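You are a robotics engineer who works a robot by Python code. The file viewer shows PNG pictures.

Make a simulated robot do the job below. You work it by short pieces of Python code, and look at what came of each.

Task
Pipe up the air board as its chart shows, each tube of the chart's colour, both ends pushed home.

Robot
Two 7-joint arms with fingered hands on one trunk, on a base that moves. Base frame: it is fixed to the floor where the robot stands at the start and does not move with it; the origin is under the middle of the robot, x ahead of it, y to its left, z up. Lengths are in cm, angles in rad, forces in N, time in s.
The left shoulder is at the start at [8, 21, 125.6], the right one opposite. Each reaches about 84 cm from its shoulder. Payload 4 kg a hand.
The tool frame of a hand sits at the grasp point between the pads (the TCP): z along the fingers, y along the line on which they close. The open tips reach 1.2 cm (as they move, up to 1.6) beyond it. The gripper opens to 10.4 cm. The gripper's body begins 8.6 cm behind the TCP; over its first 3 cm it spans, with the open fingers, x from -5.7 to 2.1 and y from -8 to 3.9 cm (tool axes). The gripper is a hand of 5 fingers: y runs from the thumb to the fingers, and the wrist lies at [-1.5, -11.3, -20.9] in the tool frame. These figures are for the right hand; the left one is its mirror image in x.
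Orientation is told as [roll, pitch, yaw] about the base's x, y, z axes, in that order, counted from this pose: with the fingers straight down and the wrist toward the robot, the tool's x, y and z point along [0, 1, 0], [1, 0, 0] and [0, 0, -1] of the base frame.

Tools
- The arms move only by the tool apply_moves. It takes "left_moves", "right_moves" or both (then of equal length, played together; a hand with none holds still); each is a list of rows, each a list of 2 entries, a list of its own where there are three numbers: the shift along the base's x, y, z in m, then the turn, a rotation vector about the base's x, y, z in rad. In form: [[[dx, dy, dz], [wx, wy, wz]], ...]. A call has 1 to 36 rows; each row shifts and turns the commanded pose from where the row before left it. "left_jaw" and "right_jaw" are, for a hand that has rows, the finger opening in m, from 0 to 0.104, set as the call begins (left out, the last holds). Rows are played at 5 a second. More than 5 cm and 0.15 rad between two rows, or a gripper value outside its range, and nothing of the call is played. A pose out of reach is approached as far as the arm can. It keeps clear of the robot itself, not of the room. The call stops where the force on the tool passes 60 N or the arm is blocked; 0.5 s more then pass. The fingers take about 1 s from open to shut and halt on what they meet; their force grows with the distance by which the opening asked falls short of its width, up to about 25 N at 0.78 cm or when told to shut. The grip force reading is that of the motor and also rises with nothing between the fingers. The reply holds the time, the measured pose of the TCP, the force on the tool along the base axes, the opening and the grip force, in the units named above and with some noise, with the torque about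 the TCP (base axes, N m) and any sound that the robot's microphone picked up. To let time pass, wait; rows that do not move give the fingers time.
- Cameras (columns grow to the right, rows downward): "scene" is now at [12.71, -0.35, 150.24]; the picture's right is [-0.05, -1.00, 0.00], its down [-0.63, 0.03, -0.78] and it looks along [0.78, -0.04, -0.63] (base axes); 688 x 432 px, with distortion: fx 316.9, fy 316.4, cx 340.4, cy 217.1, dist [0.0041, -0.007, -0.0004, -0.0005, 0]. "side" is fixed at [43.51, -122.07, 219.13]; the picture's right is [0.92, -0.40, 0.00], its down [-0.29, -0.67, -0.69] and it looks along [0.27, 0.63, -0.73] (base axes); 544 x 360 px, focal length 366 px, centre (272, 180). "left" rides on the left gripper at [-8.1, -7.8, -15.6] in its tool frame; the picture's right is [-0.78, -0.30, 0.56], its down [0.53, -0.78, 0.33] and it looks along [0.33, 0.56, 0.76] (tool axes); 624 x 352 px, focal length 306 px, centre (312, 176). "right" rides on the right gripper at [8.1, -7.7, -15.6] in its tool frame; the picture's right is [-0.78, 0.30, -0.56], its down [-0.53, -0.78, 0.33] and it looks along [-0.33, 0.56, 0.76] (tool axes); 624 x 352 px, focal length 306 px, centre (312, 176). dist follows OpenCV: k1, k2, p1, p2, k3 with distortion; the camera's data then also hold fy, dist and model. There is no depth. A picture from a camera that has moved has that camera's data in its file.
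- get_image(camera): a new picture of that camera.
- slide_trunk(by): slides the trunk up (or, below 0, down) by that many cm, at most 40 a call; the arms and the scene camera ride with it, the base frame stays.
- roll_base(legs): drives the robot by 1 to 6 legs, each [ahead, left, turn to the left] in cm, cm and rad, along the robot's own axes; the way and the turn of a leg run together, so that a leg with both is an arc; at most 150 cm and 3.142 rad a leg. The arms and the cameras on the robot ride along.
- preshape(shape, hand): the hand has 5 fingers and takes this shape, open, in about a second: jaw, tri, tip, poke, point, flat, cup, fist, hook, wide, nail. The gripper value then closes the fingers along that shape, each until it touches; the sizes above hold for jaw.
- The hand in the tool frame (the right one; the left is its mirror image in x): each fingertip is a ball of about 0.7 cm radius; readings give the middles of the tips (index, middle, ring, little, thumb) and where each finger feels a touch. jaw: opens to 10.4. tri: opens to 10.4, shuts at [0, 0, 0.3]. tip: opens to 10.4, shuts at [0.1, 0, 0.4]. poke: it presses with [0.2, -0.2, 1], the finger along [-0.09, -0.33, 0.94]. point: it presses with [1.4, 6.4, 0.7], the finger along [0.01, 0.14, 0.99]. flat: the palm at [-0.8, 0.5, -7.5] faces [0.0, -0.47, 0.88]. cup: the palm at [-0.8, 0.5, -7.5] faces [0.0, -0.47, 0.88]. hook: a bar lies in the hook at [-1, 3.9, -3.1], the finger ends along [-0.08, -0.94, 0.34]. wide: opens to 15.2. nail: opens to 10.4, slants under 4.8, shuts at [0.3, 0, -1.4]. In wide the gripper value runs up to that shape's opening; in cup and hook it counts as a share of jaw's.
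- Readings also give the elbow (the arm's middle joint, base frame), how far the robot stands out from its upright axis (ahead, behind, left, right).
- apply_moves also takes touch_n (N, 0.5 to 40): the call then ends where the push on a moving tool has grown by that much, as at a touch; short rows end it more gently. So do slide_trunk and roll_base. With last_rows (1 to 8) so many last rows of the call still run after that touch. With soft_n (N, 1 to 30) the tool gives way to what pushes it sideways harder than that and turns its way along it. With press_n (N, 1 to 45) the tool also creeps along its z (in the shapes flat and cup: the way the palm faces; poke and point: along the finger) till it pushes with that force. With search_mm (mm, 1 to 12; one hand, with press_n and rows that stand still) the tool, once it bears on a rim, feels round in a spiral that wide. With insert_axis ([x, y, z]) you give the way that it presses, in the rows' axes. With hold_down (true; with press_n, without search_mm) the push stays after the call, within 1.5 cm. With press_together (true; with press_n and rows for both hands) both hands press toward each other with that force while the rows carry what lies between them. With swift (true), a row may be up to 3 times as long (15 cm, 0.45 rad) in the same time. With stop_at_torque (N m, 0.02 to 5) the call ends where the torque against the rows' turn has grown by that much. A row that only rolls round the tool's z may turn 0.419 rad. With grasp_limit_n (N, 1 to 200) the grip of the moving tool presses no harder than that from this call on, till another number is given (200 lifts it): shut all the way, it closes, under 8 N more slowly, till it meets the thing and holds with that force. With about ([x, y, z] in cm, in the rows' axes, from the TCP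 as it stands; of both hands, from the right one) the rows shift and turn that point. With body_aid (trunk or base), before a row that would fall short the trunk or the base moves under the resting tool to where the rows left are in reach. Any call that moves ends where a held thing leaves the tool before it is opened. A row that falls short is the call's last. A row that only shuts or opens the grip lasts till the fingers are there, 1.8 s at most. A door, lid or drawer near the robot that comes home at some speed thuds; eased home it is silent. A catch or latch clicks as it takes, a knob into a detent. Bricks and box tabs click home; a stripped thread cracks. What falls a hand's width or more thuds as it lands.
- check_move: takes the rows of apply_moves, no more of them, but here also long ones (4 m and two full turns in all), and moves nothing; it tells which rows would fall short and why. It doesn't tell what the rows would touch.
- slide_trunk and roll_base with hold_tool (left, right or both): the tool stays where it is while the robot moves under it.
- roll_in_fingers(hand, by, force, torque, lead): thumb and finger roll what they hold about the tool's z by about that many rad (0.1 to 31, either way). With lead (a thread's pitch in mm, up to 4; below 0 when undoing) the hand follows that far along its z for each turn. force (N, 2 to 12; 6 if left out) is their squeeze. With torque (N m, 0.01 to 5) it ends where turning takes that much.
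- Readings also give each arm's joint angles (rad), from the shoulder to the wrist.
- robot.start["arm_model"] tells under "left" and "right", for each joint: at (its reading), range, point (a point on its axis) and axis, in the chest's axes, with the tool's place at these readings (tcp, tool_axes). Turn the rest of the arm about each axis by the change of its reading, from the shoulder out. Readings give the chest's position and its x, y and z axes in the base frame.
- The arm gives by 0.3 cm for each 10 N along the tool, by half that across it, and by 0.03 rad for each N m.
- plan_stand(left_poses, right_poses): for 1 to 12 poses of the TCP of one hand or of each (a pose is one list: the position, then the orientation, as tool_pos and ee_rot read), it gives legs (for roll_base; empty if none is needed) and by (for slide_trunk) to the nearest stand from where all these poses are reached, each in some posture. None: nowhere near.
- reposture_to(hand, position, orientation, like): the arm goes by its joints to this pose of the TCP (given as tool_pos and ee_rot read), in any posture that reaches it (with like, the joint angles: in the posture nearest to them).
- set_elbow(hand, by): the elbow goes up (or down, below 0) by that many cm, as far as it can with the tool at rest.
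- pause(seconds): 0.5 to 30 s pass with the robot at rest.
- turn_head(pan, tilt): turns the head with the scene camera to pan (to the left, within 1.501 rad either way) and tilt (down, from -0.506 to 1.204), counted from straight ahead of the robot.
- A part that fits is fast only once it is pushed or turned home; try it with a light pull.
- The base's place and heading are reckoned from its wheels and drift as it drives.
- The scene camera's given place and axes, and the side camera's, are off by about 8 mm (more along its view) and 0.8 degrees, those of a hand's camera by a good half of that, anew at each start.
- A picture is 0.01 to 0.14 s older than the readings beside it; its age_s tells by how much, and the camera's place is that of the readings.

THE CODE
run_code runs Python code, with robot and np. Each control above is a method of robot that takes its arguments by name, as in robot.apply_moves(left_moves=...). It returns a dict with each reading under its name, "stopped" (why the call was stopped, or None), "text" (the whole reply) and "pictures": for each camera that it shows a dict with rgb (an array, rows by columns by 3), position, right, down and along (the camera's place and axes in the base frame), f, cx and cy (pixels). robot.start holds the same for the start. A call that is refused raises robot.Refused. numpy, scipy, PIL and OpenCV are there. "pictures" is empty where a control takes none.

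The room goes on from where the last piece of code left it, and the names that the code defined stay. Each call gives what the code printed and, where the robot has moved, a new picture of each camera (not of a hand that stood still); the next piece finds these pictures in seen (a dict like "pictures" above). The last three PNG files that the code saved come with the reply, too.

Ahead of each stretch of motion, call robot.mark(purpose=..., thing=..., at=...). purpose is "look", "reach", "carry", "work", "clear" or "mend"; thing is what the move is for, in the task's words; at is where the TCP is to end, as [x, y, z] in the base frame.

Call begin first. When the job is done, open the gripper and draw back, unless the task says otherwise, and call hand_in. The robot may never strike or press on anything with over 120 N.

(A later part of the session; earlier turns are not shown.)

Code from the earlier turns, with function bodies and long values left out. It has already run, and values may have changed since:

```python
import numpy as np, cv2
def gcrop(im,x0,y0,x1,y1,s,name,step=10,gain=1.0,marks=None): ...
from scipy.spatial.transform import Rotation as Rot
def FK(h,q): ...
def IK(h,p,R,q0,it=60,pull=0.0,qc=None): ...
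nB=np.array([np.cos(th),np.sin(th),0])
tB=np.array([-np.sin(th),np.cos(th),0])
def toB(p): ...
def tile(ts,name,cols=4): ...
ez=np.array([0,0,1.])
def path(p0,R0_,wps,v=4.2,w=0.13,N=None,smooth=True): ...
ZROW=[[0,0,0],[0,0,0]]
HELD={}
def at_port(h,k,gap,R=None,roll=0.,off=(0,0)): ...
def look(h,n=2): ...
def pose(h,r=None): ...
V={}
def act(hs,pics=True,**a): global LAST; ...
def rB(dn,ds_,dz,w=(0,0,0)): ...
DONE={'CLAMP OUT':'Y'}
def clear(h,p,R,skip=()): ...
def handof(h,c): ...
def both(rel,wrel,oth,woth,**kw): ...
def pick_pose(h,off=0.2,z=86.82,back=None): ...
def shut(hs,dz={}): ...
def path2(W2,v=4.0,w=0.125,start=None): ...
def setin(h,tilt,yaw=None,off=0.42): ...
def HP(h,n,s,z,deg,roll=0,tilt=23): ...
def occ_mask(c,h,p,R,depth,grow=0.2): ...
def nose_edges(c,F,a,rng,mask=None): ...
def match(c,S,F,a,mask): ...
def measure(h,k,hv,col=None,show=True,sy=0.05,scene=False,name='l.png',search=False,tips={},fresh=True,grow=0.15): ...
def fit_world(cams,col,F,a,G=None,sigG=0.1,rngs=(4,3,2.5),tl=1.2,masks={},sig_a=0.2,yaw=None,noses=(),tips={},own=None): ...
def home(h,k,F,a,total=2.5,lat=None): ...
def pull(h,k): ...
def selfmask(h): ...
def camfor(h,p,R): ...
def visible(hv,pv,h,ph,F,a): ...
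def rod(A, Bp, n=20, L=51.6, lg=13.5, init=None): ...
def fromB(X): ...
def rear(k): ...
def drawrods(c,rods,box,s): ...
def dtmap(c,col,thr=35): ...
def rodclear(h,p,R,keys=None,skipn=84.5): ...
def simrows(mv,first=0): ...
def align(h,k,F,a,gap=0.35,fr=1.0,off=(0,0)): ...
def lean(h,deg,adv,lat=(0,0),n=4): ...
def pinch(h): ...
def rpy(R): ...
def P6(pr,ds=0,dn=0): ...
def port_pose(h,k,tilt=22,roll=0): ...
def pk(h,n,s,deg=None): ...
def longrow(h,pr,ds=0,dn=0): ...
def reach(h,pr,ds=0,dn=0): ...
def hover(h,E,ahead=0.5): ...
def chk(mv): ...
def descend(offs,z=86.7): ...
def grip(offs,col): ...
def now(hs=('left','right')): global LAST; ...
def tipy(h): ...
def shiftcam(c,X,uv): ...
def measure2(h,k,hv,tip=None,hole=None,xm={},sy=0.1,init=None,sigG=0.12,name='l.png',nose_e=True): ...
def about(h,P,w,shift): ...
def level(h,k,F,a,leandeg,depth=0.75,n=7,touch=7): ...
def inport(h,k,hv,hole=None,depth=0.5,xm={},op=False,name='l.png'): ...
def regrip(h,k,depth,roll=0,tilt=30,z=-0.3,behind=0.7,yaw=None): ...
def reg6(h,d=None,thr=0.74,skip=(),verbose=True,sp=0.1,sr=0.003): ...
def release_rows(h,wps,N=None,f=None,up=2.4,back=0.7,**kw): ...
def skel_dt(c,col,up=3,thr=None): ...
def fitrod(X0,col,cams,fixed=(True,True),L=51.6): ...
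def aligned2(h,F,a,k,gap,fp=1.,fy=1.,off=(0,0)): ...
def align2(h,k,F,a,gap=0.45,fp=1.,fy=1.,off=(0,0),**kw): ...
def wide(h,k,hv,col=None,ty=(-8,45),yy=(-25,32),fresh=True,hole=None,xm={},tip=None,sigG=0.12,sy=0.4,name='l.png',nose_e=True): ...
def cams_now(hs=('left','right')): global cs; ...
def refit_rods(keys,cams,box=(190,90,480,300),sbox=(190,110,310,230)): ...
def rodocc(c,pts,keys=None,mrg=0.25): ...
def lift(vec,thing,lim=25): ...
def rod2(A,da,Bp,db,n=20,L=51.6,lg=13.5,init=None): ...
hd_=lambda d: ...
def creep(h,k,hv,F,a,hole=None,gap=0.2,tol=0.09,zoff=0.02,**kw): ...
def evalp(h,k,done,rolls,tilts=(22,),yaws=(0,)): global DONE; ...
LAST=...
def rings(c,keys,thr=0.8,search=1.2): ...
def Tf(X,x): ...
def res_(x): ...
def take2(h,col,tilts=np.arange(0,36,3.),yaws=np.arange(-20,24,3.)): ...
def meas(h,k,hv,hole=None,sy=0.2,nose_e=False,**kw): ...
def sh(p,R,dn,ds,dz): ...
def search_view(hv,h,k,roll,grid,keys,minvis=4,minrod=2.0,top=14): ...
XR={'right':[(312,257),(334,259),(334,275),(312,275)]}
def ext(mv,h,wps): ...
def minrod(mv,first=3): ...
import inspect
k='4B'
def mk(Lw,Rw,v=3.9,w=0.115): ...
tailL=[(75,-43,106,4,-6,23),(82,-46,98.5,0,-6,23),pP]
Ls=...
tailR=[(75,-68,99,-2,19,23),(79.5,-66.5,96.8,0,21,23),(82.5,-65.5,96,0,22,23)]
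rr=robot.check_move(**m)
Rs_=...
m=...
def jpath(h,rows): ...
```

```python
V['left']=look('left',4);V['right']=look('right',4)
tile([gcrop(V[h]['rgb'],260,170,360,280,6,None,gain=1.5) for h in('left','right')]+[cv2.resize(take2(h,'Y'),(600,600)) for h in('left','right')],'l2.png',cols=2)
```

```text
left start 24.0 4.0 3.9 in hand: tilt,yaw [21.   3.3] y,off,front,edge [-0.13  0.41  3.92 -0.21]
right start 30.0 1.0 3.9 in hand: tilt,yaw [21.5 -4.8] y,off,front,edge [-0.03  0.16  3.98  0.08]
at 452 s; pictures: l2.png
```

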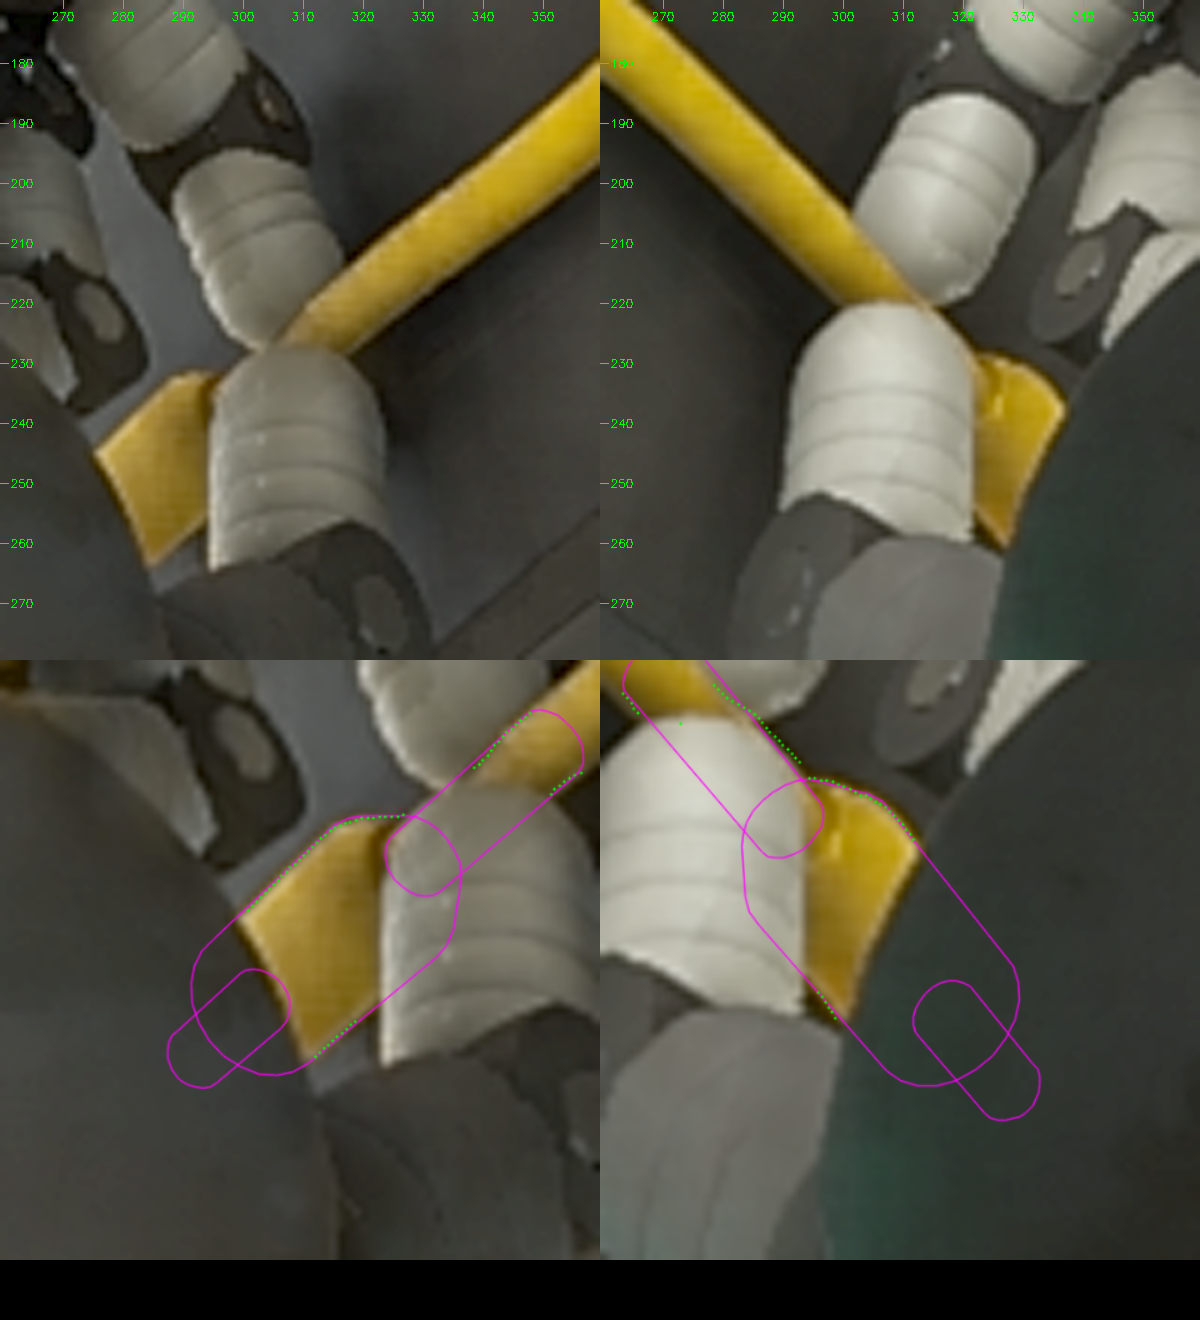

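```python
lift({'left':(1.0,-2.6,4.0),'right':(1.0,0.2,4.0)},'last yellow tube',lim=20)
```

```text
t=453.6 stopped=None
 left B[52.579 28.514 89.56 ] rpy[0.44, -0.005, 0.128] F_B[-1.2  0.4  0.2] tq[0.02, 0.04, -0.01] open 0.00 grip 9.2 tips [[-0.65, 0.59, -1.26], [-0.34, -0.88, -1.46]] q[1.562, 0.229, -0.183, 1.726, 0.609, -1.415, -1.456] elbB[35. -6. 96.]
 right B[ 52.876 -21.936  89.24 ] rpy[-0.435, 0.0, 0.147] F_B[-0.  -1.5 -0.5] tq[-0.01, 0.03, 0.01] open 0.07 grip 8.9 tips [[0.36, 0.69, -1.38], [0.32, -0.84, -1.57]] q[-0.686, 1.4, -2.004, 1.478, 1.138, -1.838, 2.105] elbB[ 60. -35. 121.]
  left joints allow a turn about the tool's z of: [3.491, -0.175]
  right joints allow a turn about the tool's z of: [0.0, -4.014]
left start 24.0 10.0 3.9 in hand: tilt,yaw [29.8 13.3] y,off,front,edge [-0.19  0.38  4.15 -0.17]
right start 24.0 -2.0 4.3 in hand: tilt,yaw [25.  -3.6] y,off,front,edge [-0.03  0.35  4.35 -0.37]
at 454 s; pictures: scene, right, left, side, l.png
```

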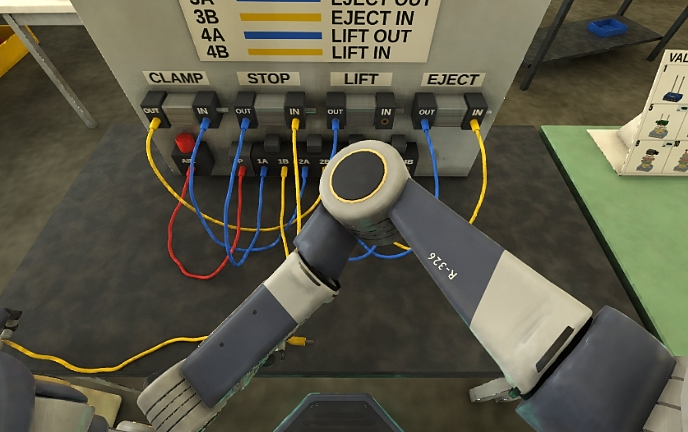

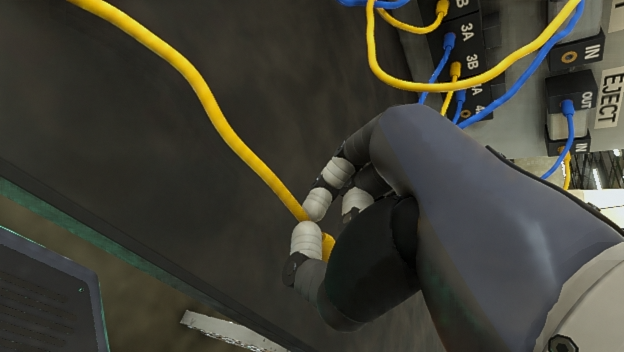

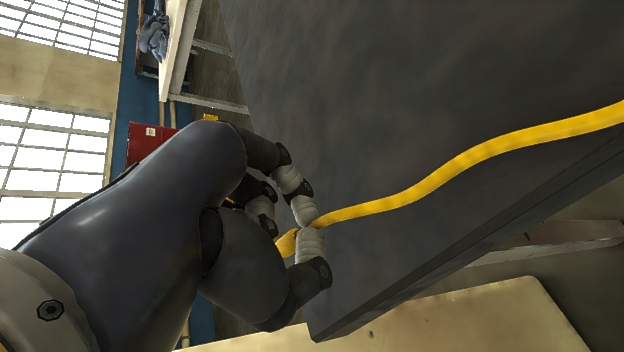

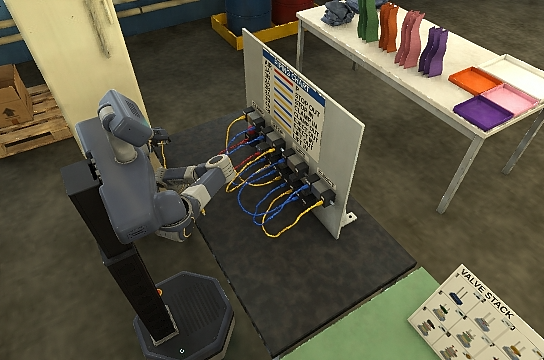

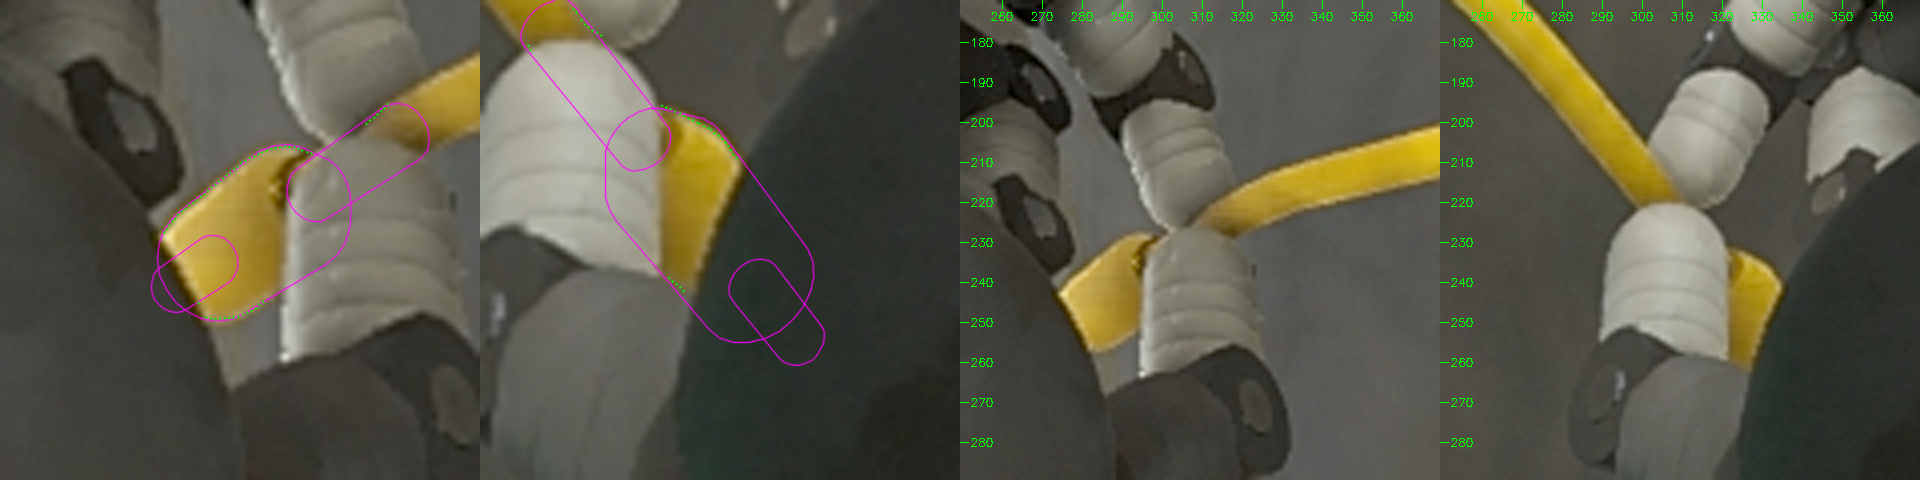

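```python
setin('left',26,11,0.38);setin('right',24,-4,0.36)
pP=at_port('left',k,2.0,roll=np.radians(-6));print(toB(pP[0]),rpy(pP[1]))
tailL=[(77,-41,106,3,-6,24),(80.5,-44,98.5,-3,-6,25),pP]
Lb=[(55,22,95,78,0,24),(62,10,106,48,0,24),(70,-9,113,18,-2,23),(73,-30,113,8,-4,23)]
Rs_={'h':[(55.5,-24,97,-76,0,25),(63,-28,106,-45,0,25),(72,-38,111,-12,3,24),(70,-59,108,0,13,23)],
     'k':[(54.5,-24,93,-78,5,24),(59,-32,97,-50,14,24),(63,-47,99,-20,22,23),(68,-62,99,-4,22,23)],
     'k2':[(54.5,-24,93,-80,5,24),(59,-33,98,-52,14,24),(64,-47,100,-22,24,23),(68,-62,100,-4,24,23)]}
for b_ in Rs_:
    m=mk(Lb+tailL,Rs_[b_]+tailR,v=3.6,w=0.11);print(b_,len(m['left_moves']));simrows(m)
```

```text
[ 84.187 -47.241  93.244] [ 0.434 -0.103 -1.238]
h 30
left board 4.0 table 4.8 plugs 4.2 rods {'Y1': (14.1, 26), '1A': (8.1, 14), '1B': (7.1, 17), '3B': (5.2, 27), '3A': (1.3, 27), 'red': (18.2, 5), '4A': (2.2, 29)} step 3.8 0.107
right board 7.6 table 5.2 plugs 8.1 rods {'Y1': (19.3, 0), '1A': (10.6, 0), '1B': (6.0, 5), '3B': (4.6, 26), '3A': (8.5, 17), 'red': (17.7, 0), '4A': (7.2, 9)} step 4.2 0.106
hands 10.9; 30 rows: every row is in reach
k 29
left board 4.0 table 4.8 plugs 4.2 rods {'Y1': (14.1, 25), '1A': (8.3, 13), '1B': (7.0, 17), '3B': (5.3, 26), '3A': (1.3, 26), 'red': (18.2, 4), '4A': (2.2, 28)} step 4.0 0.111
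right board 7.6 table 4.2 plugs 8.1 rods {'Y1': (19.2, 1), '1A': (10.7, 0), '1B': (6.6, 5), '3B': (4.6, 25), '3A': (5.9, 13), 'red': (17.5, 0), '4A': (6.4, 7)} step 2.8 0.103
hands 10.9; 29 rows: every row is in reach
k2 29
left board 4.0 table 4.8 plugs 4.2 rods {'Y1': (14.1, 25), '1A': (8.3, 13), '1B': (7.0, 17), '3B': (5.3, 26), '3A': (1.3, 26), 'red': (18.2, 4), '4A': (2.2, 28)} step 4.0 0.111
right board 7.6 table 4.2 plugs 8.1 rods {'Y1': (19.1, 1), '1A': (10.7, 0), '1B': (6.8, 4), '3B': (4.6, 25), '3A': (5.5, 14), 'red': (17.5, 0), '4A': (6.8, 7)} step 2.8 0.103
hands 10.9; 29 rows: right hand would fall short: row 12 (row 12: the arm would meet the robot's body; short by 0.8 cm and 0.035 rad; another posture of the arm reaches the last pose; with body_aid the robot looks for a place from which the rows are in reach)
at 454 s; pictures: scene, side
```

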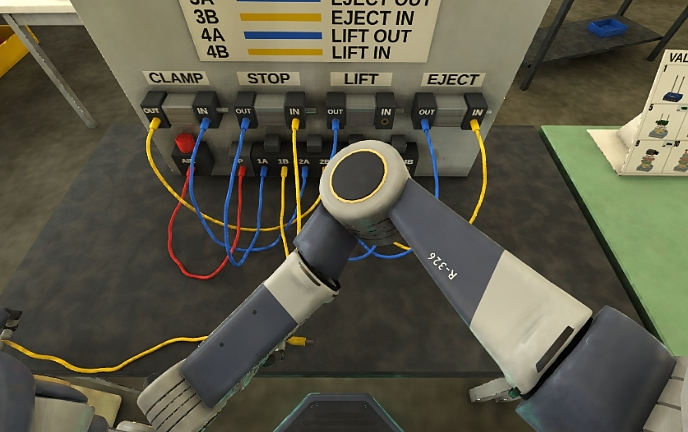

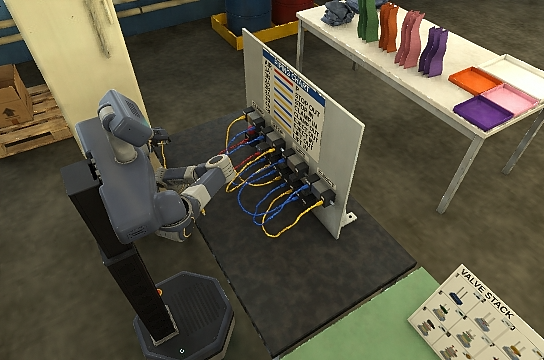

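```python
mv=mk(Lb+tailL,Rs_['h']+tailR,v=3.6,w=0.11)
robot.mark(purpose='carry',thing='yellow tube to 4B',at=pP[0].round(1).tolist())
r=act(['left','right'],**mv,grasp_limit_n=18)
F,a=wide('left',k,'right',ty=(8,41),yy=(-4,26))
```

```text
t=461.1 stopped=None
 left B[ 84.274 -47.11   93.45 ] rpy[0.436, -0.104, -1.241] F_B[ 0.8 -0.1 -0.2] tq[0.0, -0.04, -0.03] open 0.00 grip 8.0 tips [[-0.38, 0.61, -1.31], [-0.34, -0.88, -1.46]] q[-0.031, 0.941, -1.1, 1.169, 0.717, -0.827, -0.473] elbB[ 59.  -9. 108.]
 right B[ 83.126 -64.731  95.12 ] rpy[-0.399, -0.383, 1.707] F_B[-0.6 -0.2  0.6] tq[0.0, -0.01, 0.01] open 0.02 grip 8.1 tips [[0.52, 0.7, -1.31], [0.32, -0.84, -1.57]] q[1.075, 1.143, -1.377, 0.845, 2.234, -1.401, -2.066] elbB[ 47. -77. 113.]
  left joints allow a turn about the tool's z of: [1.222, -2.443]
  right joints allow a turn about the tool's z of: [1.745, -1.222]
search [[4.7, 11.0, 11.0, 4.0], [4.6, 11.0, 8.0, 4.0], [4.6, 11.0, 8.0, 4.3]]
left nose-port [-1.96  0.42  1.59] axis [0.966 0.096 0.241] sd [0.06 0.09 0.04] edge [-0.3 -0.6] behind 4.26 tilt 11.6 yaw 6.6 Gres [ 0.02 -0.11 -0.01]
at 462 s; pictures: scene, right, left, side, l.png
```

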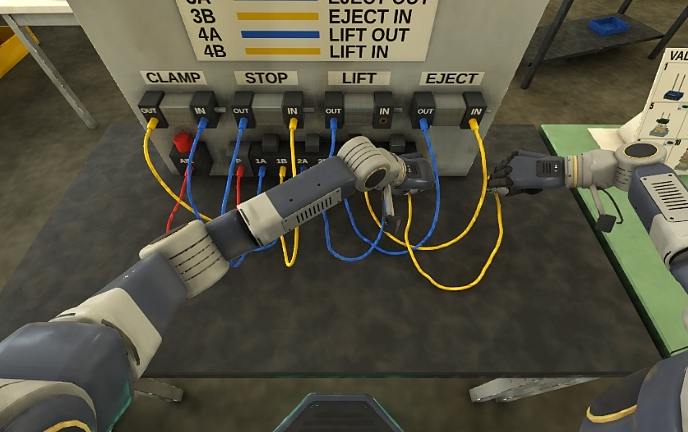

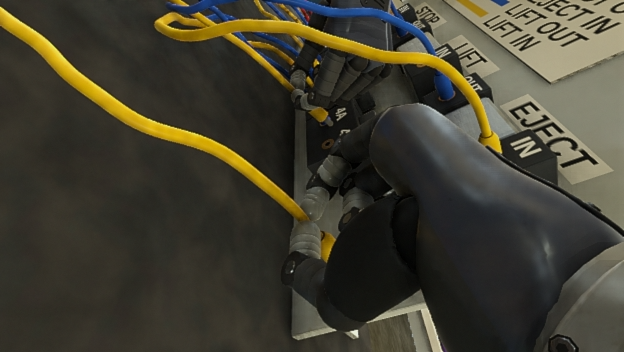

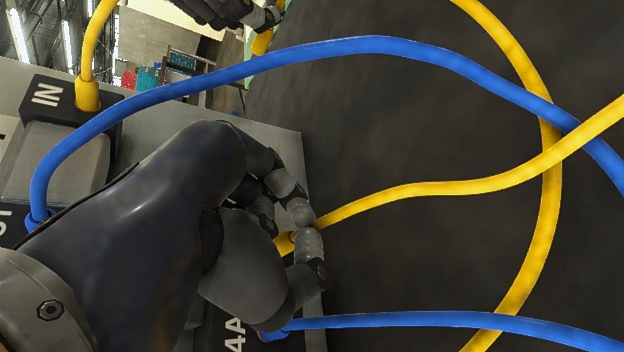

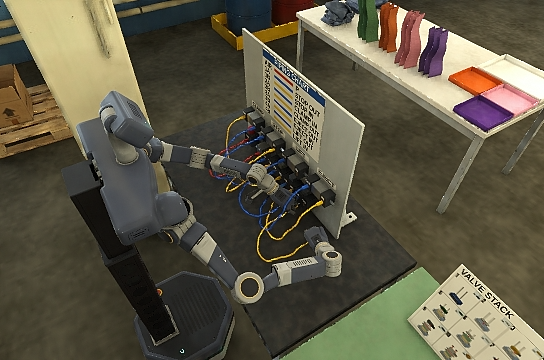

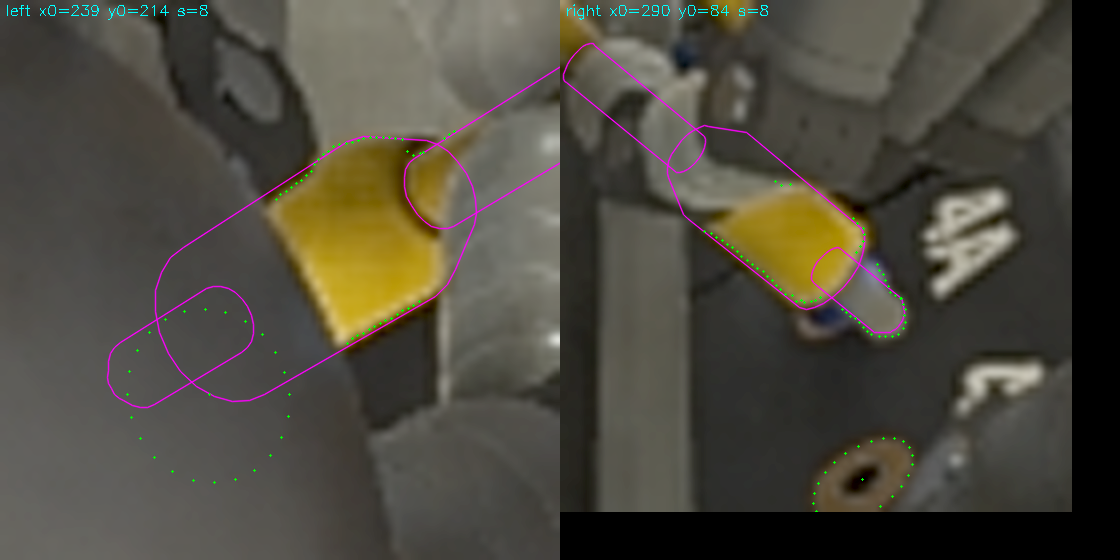

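```python
for fp in(0,0.3,0.6,1.0):
    pA,RA,an=aligned2('left',F,a,k,-1.4,fp,0.5);print(fp,toB(an),clear('left',pA,RA).round(1)[:6],clear('left',pA,RA)[7:].min().round(1),rodclear('left',pA,RA,keys=['3A','4A']))
align2('left',k,F,a,gap=0.9,fp=0.3,fy=0.3,grasp_limit_n=25)
F,a=wide('left',k,'right',ty=(5,38),yy=(-4,26))
```

```text
0 [0.969 0.048 0.241] [ 0.4 35.7 36.4  2.   3.6  5.4] 2.0 {'3A': 3.1, '4A': 1.0}
0.3 [0.984 0.048 0.17 ] [ 0.1 35.7 36.3  1.6  2.8  5.1] 2.0 {'3A': 2.8, '4A': 1.1}
0.6 [0.994 0.047 0.098] [-0.2 35.7 36.2  1.3  2.1  4.8] 2.0 {'3A': 2.5, '4A': 1.3}
1.0 [0.999 0.047 0.001] [-0.5 35.7 36.1  0.9  1.1  4.3] 1.8 {'3A': 2.2, '4A': 1.6}
axis after [0.983 0.067 0.17 ] clear at home [ 0.1 36.  36.6  1.6  2.9  5.1]
t=463.4 stopped=None
 left B[ 85.263 -47.622  92.15 ] rpy[0.362, -0.084, -1.259] F_B[ 1.   1.3 -0.1] tq[0.03, -0.01, 0.03] open 0.00 grip 11.5 tips [[-0.54, 0.62, -1.38], [-0.34, -0.88, -1.46]] q[-0.082, 0.986, -1.066, 1.023, 0.883, -0.822, -0.604] elbB[ 60. -11. 108.]
  left joints allow a turn about the tool's z of: [0.873, -2.269]
search [[5.1, 17.0, 14.0, 4.3], [5.0, 17.0, 11.0, 4.3], [4.8, 14.0, 14.0, 4.3]]
left nose-port [-0.66 -0.39 -0.42] axis [0.996 0.01  0.088] sd [0.06 0.1  0.04] edge [-0.8 -0.2] behind 4.31 tilt 16.5 yaw 9.6 Gres [ 0.02 -0.16  0.02]
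at 463 s; pictures: scene, left, side, l.png
```

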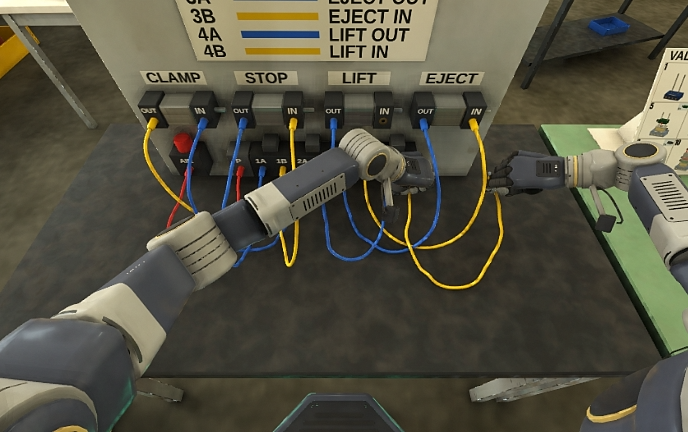

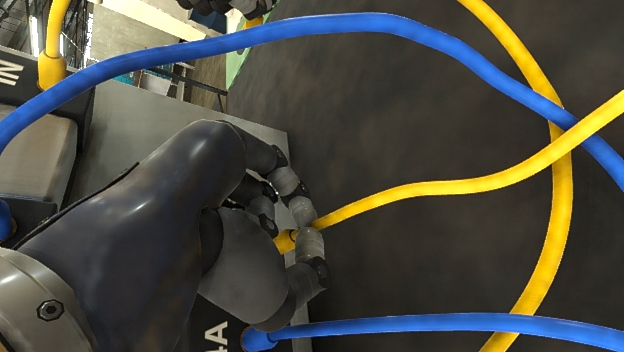

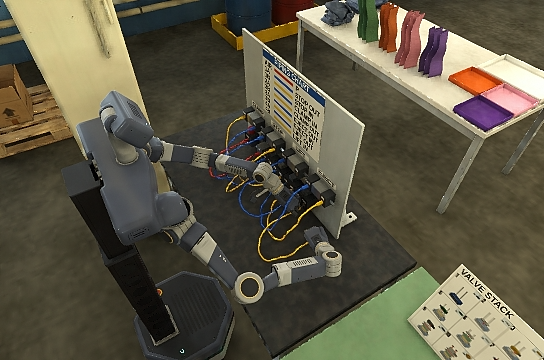

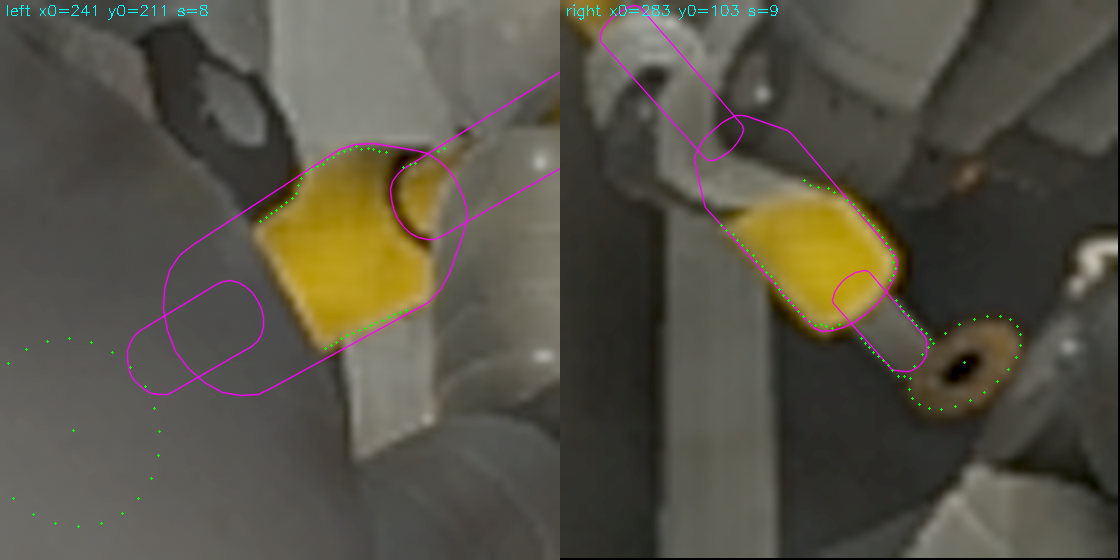

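```python
F,a=creep('left',k,'right',F,a,gap=0.25,tol=0.09,nose_e=True)
```

```text
t=464.1 stopped=None
 left B[ 85.526 -47.255  92.63 ] rpy[0.359, -0.085, -1.259] F_B[-0.1  0.4 -0.2] tq[0.01, 0.0, -0.04] open 0.00 grip 11.8 tips [[-0.51, 0.64, -1.17], [-0.34, -0.88, -1.46]] q[-0.073, 0.991, -1.061, 1.028, 0.894, -0.833, -0.613] elbB[ 60. -11. 109.]
  left joints allow a turn about the tool's z of: [0.873, -2.443]
left nose-port [-0.35  0.03  0.07] axis [0.994 0.035 0.103] sd [0.06 0.12 0.05] edge [-0.5 -0.1] behind 4.37 tilt 15.5 yaw 8.2 Gres [ 0.02 -0.19  0.02]
t=466.1 stopped=stopped in row 5 (left hand): the force on the tool changed by as much as was asked; the commanded pose now lies on the row's line, as far along as the tool got
 left B[ 86.526 -47.254  92.48 ] rpy[0.363, -0.085, -1.26] F_B[-2.8  0.3 -0.4] tq[0.03, -0.05, 0.01] open 0.00 grip 24.2 tips [[-0.44, 0.62, -1.34], [-0.34, -0.88, -1.46]] q[-0.091, 1.007, -1.047, 0.976, 0.923, -0.819, -0.651] elbB[ 61. -11. 109.]
  left joints allow a turn about the tool's z of: [0.873, -2.269]
  stopped in row 5 (left hand): the force on the tool changed by as much as was asked; the commanded pose now lies on the row's line, as far along as the tool got
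left nose-port [0.43 0.16 0.05] axis [0.987 0.081 0.141] sd [0.06 0.1  0.06] edge [-0.3 -0.5] behind 4.24 tilt 13.1 yaw 5.7 Gres [ 0.07 -0.3  -0.16]
fed
at 466 s; pictures: scene, left, side, l.png
```

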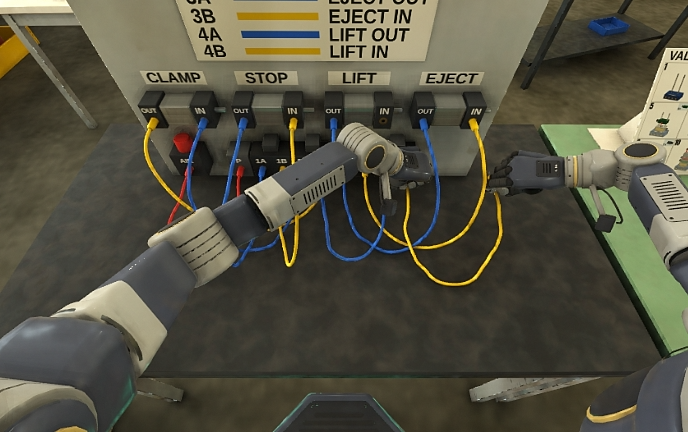

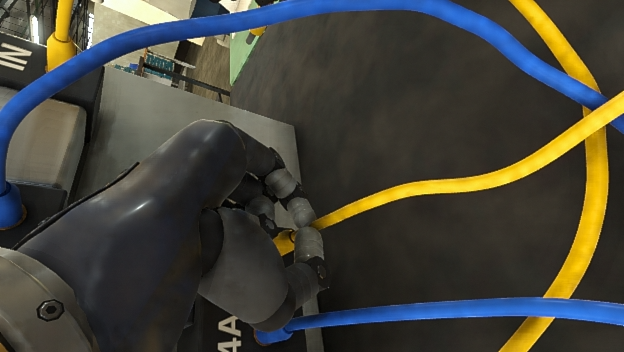

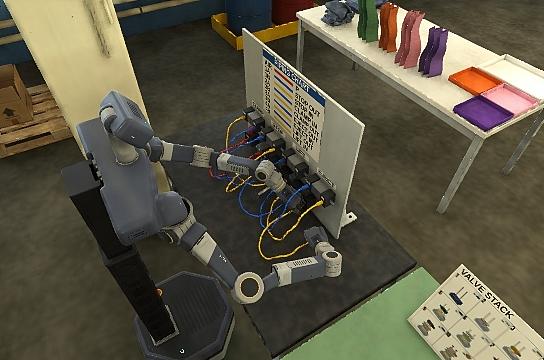

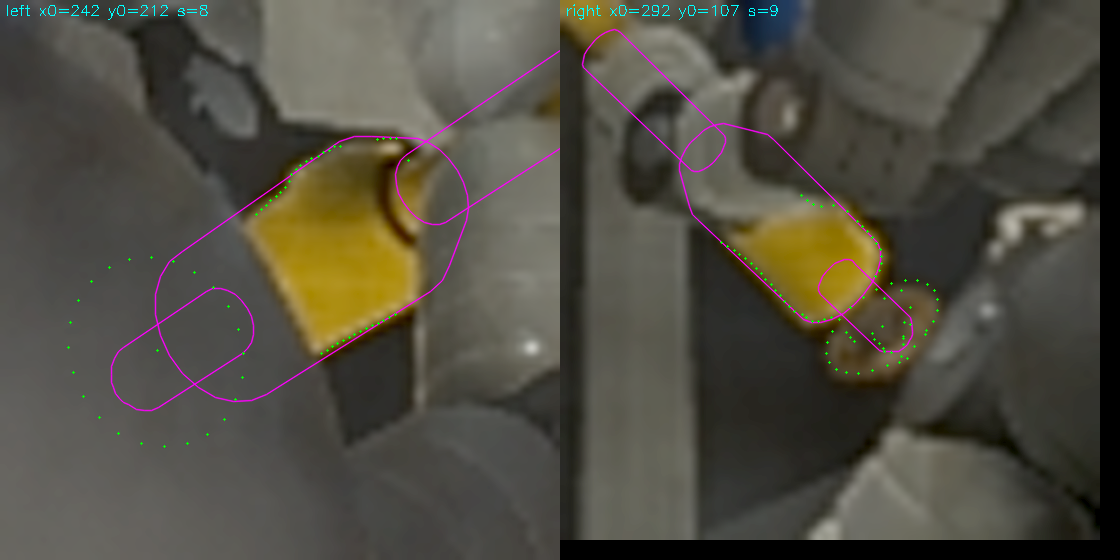

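```python
wv=-tB*np.radians(3.5)/4
rows=[rB(0.15,0.12,0.4,wv)]+[rB(0.3,0,0.03,wv)]*3+[rB(0.3,0,0)]*5+[ZROW]*2
p,R=pose('left');Rn=Rot.from_rotvec(wv*4).as_matrix()@R
print(clear('left',p+nB*1.1+ez*0.5+tB*0.12,Rn).round(1)[:6],rodclear('left',p+nB*1.1+ez*0.5,Rn,keys=['3A','4A']))
robot.mark(purpose='work',thing='yellow tube into 4B',at=(p+nB*1.0+ez*0.5).round(1).tolist())
r=act(['left'],left_moves=rows,touch_n=25.0,grasp_limit_n=25)
ok='snap' in str(r.get('heard',''));print(ok)
if ok: pull('left',k)
F,a,M=inport('left',k,'right',depth=1.3 if ok else 0.7)
```

```text
[ 0.8 36.3 36.8  1.8  2.8  5.4] {'3A': 2.1, '4A': 1.5}
t=468.6 stopped=None
 left B[ 88.123 -47.387  92.86 ] rpy[0.42, -0.09, -1.271] F_B[-19.8   1.2  -1.1] tq[0.01, -0.18, 0.03] open 0.22 grip 25.1 tips [[-0.42, 0.49, -1.4], [-0.28, -0.89, -1.6]] q[-0.112, 1.026, -1.038, 0.916, 0.923, -0.768, -0.707] elbB[ 61. -12. 109.]
  left_mean force: [-18.65, -2.19, -1.55]
  right_mean force: [0.46, -0.24, -0.15]
  left joints allow a turn about the tool's z of: [0.698, -2.269]
  heard: snap
True
t=469.7 stopped=None
 left B[ 87.329 -47.145  92.96 ] rpy[0.426, -0.09, -1.264] F_B[ 3.1 -1.8 -0.4] tq[-0.01, 0.09, -0.03] open 0.00 grip 25.1 tips [[-0.35, 0.59, -1.2], [-0.31, -0.85, -1.54]] q[-0.084, 0.998, -1.051, 0.997, 0.86, -0.789, -0.644] elbB[ 60. -11. 109.]
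  left_mean force: [2.79, -1.16, -0.43]
  right_mean force: [0.11, 0.2, 0.03]
  left joints allow a turn about the tool's z of: [0.873, -2.269]
left depth 1.42 axis [0.999 0.017 0.037] rear [-2.7  -0.18 -0.11] tips mid [-4.46  0.02  0.1 ] edge [-0.1 -0.2]
at 470 s; pictures: scene, left, side, l.png
```

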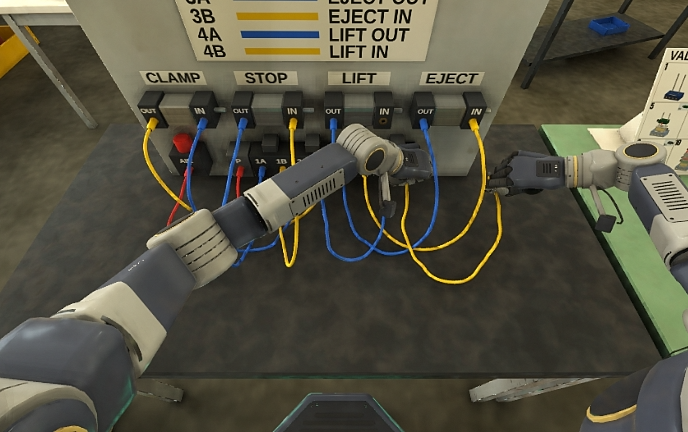

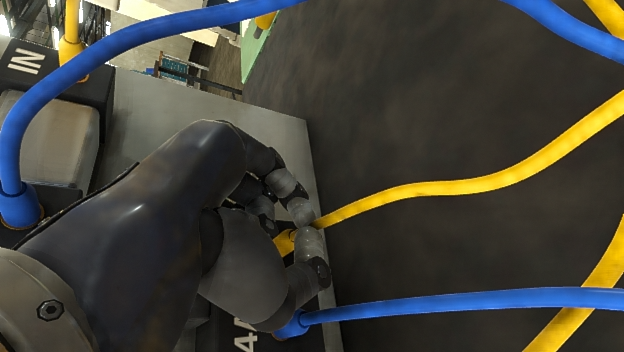

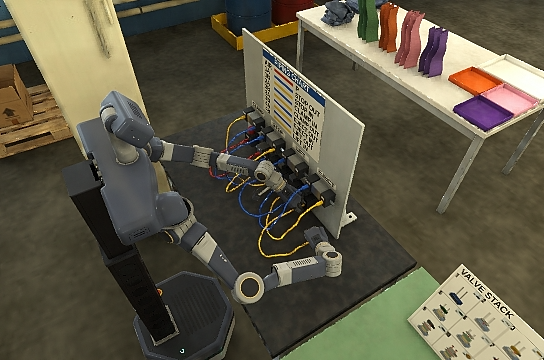

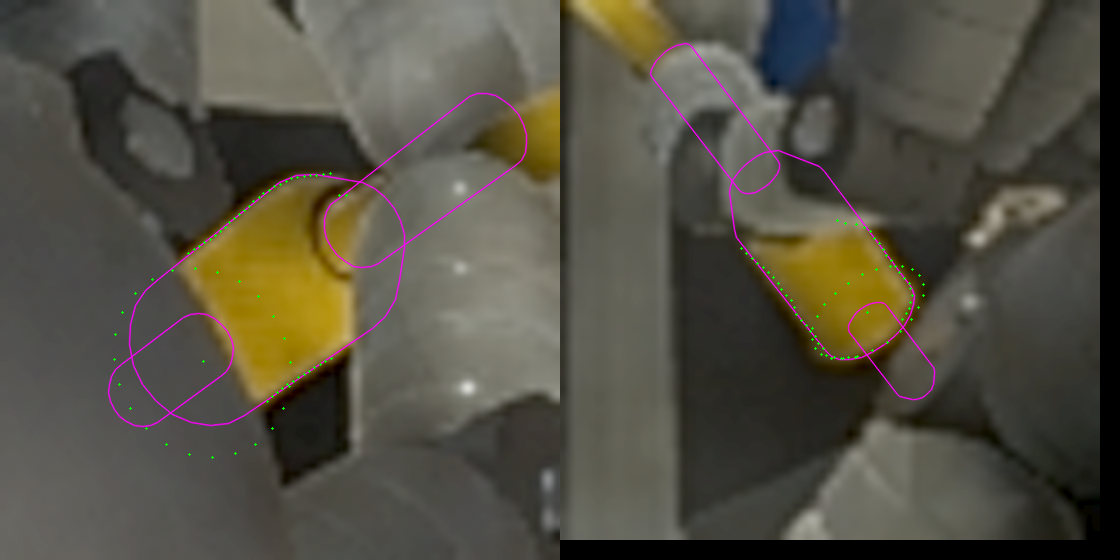

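```python
DONE['4B']='Y';k='LIFT IN'
take2('right','Y');x=HELD['right']['x'];setin('right',25,-4,0.36)
grid=([80,82,84],[-22,-24,-26],[111,112.5,114],[-4,4,12],[-26,-18,-10])
o=search_view('left','right',k,5,grid,['3A','4A','1B','1A'],minvis=4,minrod=2.2,top=12)
```

```text
right start 27.0 1.0 4.3 in hand: tilt,yaw [25.  -1.7] y,off,front,edge [-0.08  0.33  4.32 -0.19]
179
(6, 3.6, (84, -26, 111, 4, -26), [324.0, 159.0], 'dist 32 elev 20 az 37', 2.5, 8.1)
(6, 4.3, (84, -24, 111, 4, -10), [289.0, 126.0], 'dist 33 elev 26 az 36', 2.8, 9.2)
(6, 3.2, (84, -26, 111, -4, -26), [314.0, 176.0], 'dist 33 elev 19 az 32', 2.5, 8.3)
(6, 3.8, (84, -26, 111, -4, -18), [299.0, 166.0], 'dist 33 elev 22 az 33', 2.9, 7.9)
(6, 3.7, (84, -26, 112.5, -4, -26), [326.0, 182.0], 'dist 33 elev 22 az 32', 4.0, 8.4)
(6, 4.2, (84, -26, 112.5, -4, -18), [311.0, 171.0], 'dist 33 elev 25 az 33', 4.4, 8.0)
(6, 4.7, (84, -26, 112.5, -4, -10), [295.0, 161.0], 'dist 33 elev 29 az 35', 4.7, 7.6)
(6, 4.0, (84, -26, 112.5, 4, -26), [336.0, 165.0], 'dist 33 elev 23 az 37', 4.0, 8.3)
(6, 4.4, (84, -26, 114, 4, -26), [347.0, 171.0], 'dist 33 elev 26 az 37', 5.5, 8.5)
(6, 4.9, (84, -26, 114, 4, -18), [331.0, 158.0], 'dist 33 elev 30 az 38', 5.9, 8.0)
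(6, 3.9, (84, -22, 111, 12, -18), [320.0, 105.0], 'dist 34 elev 22 az 37', 3.0, 11.4)
(6, 3.5, (84, -24, 111, -4, -18), [298.0, 155.0], 'dist 34 elev 21 az 31', 2.6, 9.8)
at 470 s; pictures: none, as the robot has not moved
```

```python
pv=HP('left',84,-24,112,0,-20,23)
wl=[HP('left',82,-44,101,3,-6,24),HP('left',80.5,-39,110,2,-11,23),HP('left',81.5,-31,114,1,-17,23),pv]
pP=at_port('right',k,2.0,roll=np.radians(5));print(toB(pP[0]),rpy(pP[1]))
wr=[HP('right',74,-66,103,0,18,23),HP('right',71,-59,109.5,0,13,23),HP('right',73,-48,111,0,8,24),HP('right',79,-41.5,109.5,2,5,24),pP]
mv=both('left',wl,'right',wr,v=3.2,w=0.11)
simrows(mv,first=3)
```

```text
[ 83.997 -40.305 106.669] [-0.442 -0.087  1.78 ]
left board 0.8 table 7.4 plugs 0.7 rods {'Y1': (15.0, 5), '1A': (8.0, 15), '1B': (3.6, 15), '3B': (7.0, 3), '3A': (0.1, 3), 'red': (20.7, 15), '4A': (4.6, 3)} step 3.1 0.051
right board 4.8 table 10.1 plugs 6.2 rods {'Y1': (17.3, 15), '1A': (23.9, 15), '1B': (13.5, 14), '3B': (5.5, 3), '3A': (4.7, 15), 'red': (31.4, 15), '4A': (6.9, 15)} step 3.6 0.027
hands 6.5; 16 rows: every row is in reach
at 470 s; pictures: scene, side
```

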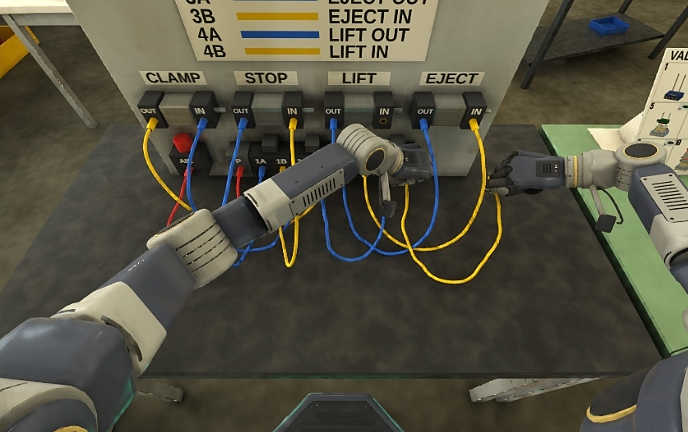

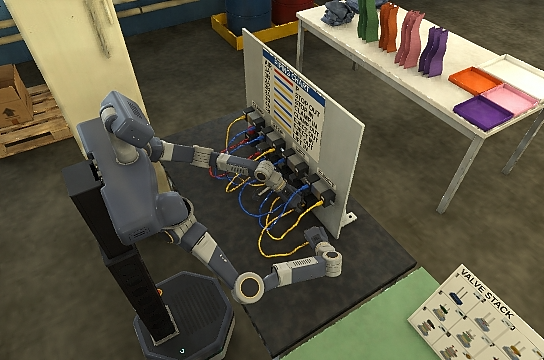

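```python
wl=[HP('left',84.6,-44.9,97.6,4,-8,24),HP('left',82.5,-42,102.5,3,-9,24),HP('left',80.5,-38.5,110,2,-12,23),HP('left',81.5,-31,114,1,-17,23),pv]
a_=release_rows('left',wl,up=1.4,back=0.5,v=3.0,w=0.11)
b_=path(*pose('right'),wr,N=len(a_))
mv={'left_moves':a_,'right_moves':b_}
simrows(mv,first=2)
```

```text
left board 0.8 table 7.4 plugs 0.7 rods {'Y1': (13.3, 3), '1A': (8.0, 14), '1B': (3.6, 14), '3B': (5.4, 3), '3A': (1.3, 2), 'red': (20.7, 14), '4A': (2.5, 2)} step 3.3 0.105
right board 4.8 table 10.1 plugs 6.2 rods {'Y1': (17.3, 14), '1A': (23.9, 14), '1B': (13.5, 13), '3B': (4.5, 2), '3A': (4.7, 14), 'red': (31.4, 14), '4A': (6.9, 14)} step 3.9 0.029
hands 6.4; 15 rows: every row is in reach
at 470 s; pictures: scene, side
```

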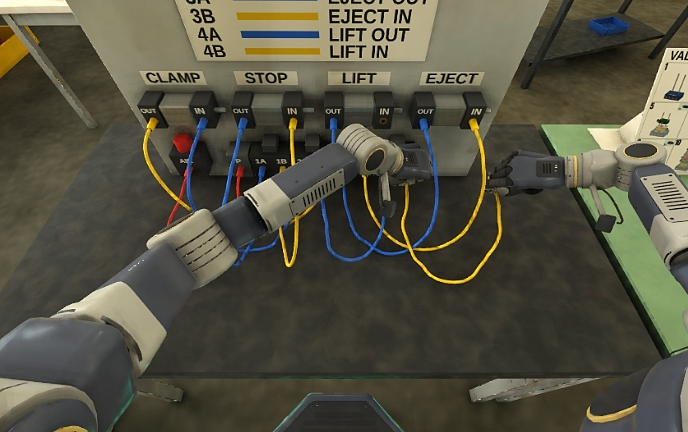

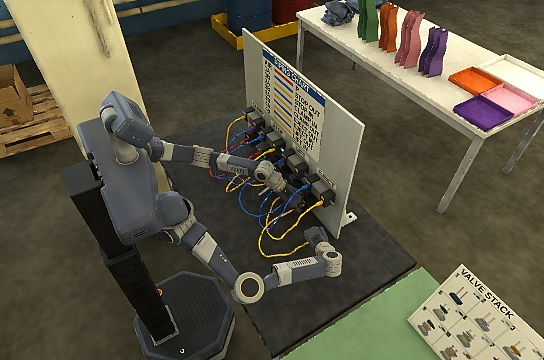

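```python
robot.mark(purpose='carry',thing='yellow tube to LIFT IN',at=pP[0].round(1).tolist())
r=act(['left','right'],**mv,left_jaw=0.013)
F,a=wide('right',k,'left',ty=(8,41),yy=(-18,12),xm=XR)
```

```text
t=473.9 stopped=None
 left B[ 84.767 -24.227 110.84 ] rpy[0.398, -0.354, -1.432] F_B[-0.2 -0.5  0.6] tq[0.02, 0.01, -0.01] open 1.31 grip 0.1 tips [[-0.28, 1.41, -1.2], [-0.17, -1.39, -1.53]] q[0.567, 0.986, -0.763, 1.452, 1.477, -1.323, -1.127] elbB[ 55.   4. 109.]
 right B[ 83.973 -40.403 106.78 ] rpy[-0.442, -0.087, 1.776] F_B[ 0.3 -0.7 -0.2] tq[-0.02, -0.01, 0.0] open 0.03 grip 8.2 tips [[0.36, 0.68, -1.31], [0.32, -0.84, -1.57]] q[0.777, 1.464, -1.478, 1.491, 1.885, -0.913, -1.203] elbB[ 55. -75. 123.]
  left joints allow a turn about the tool's z of: [2.269, -2.618]
  right joints allow a turn about the tool's z of: [0.524, -2.269]
search [[5.5, 23.0, -9.0, 4.2], [5.4, 23.0, -6.0, 4.2], [5.3, 20.0, -6.0, 4.2]]
right nose-port [-2.08 -0.72  0.07] axis [ 0.992 -0.11  -0.06 ] sd [0.05 0.13 0.06] edge [-0.2 -0.6] behind 4.13 tilt 28.0 yaw -10.3 Gres [ 0.14 -0.02  0.25]
at 474 s; pictures: scene, right, left, side, l.png
```

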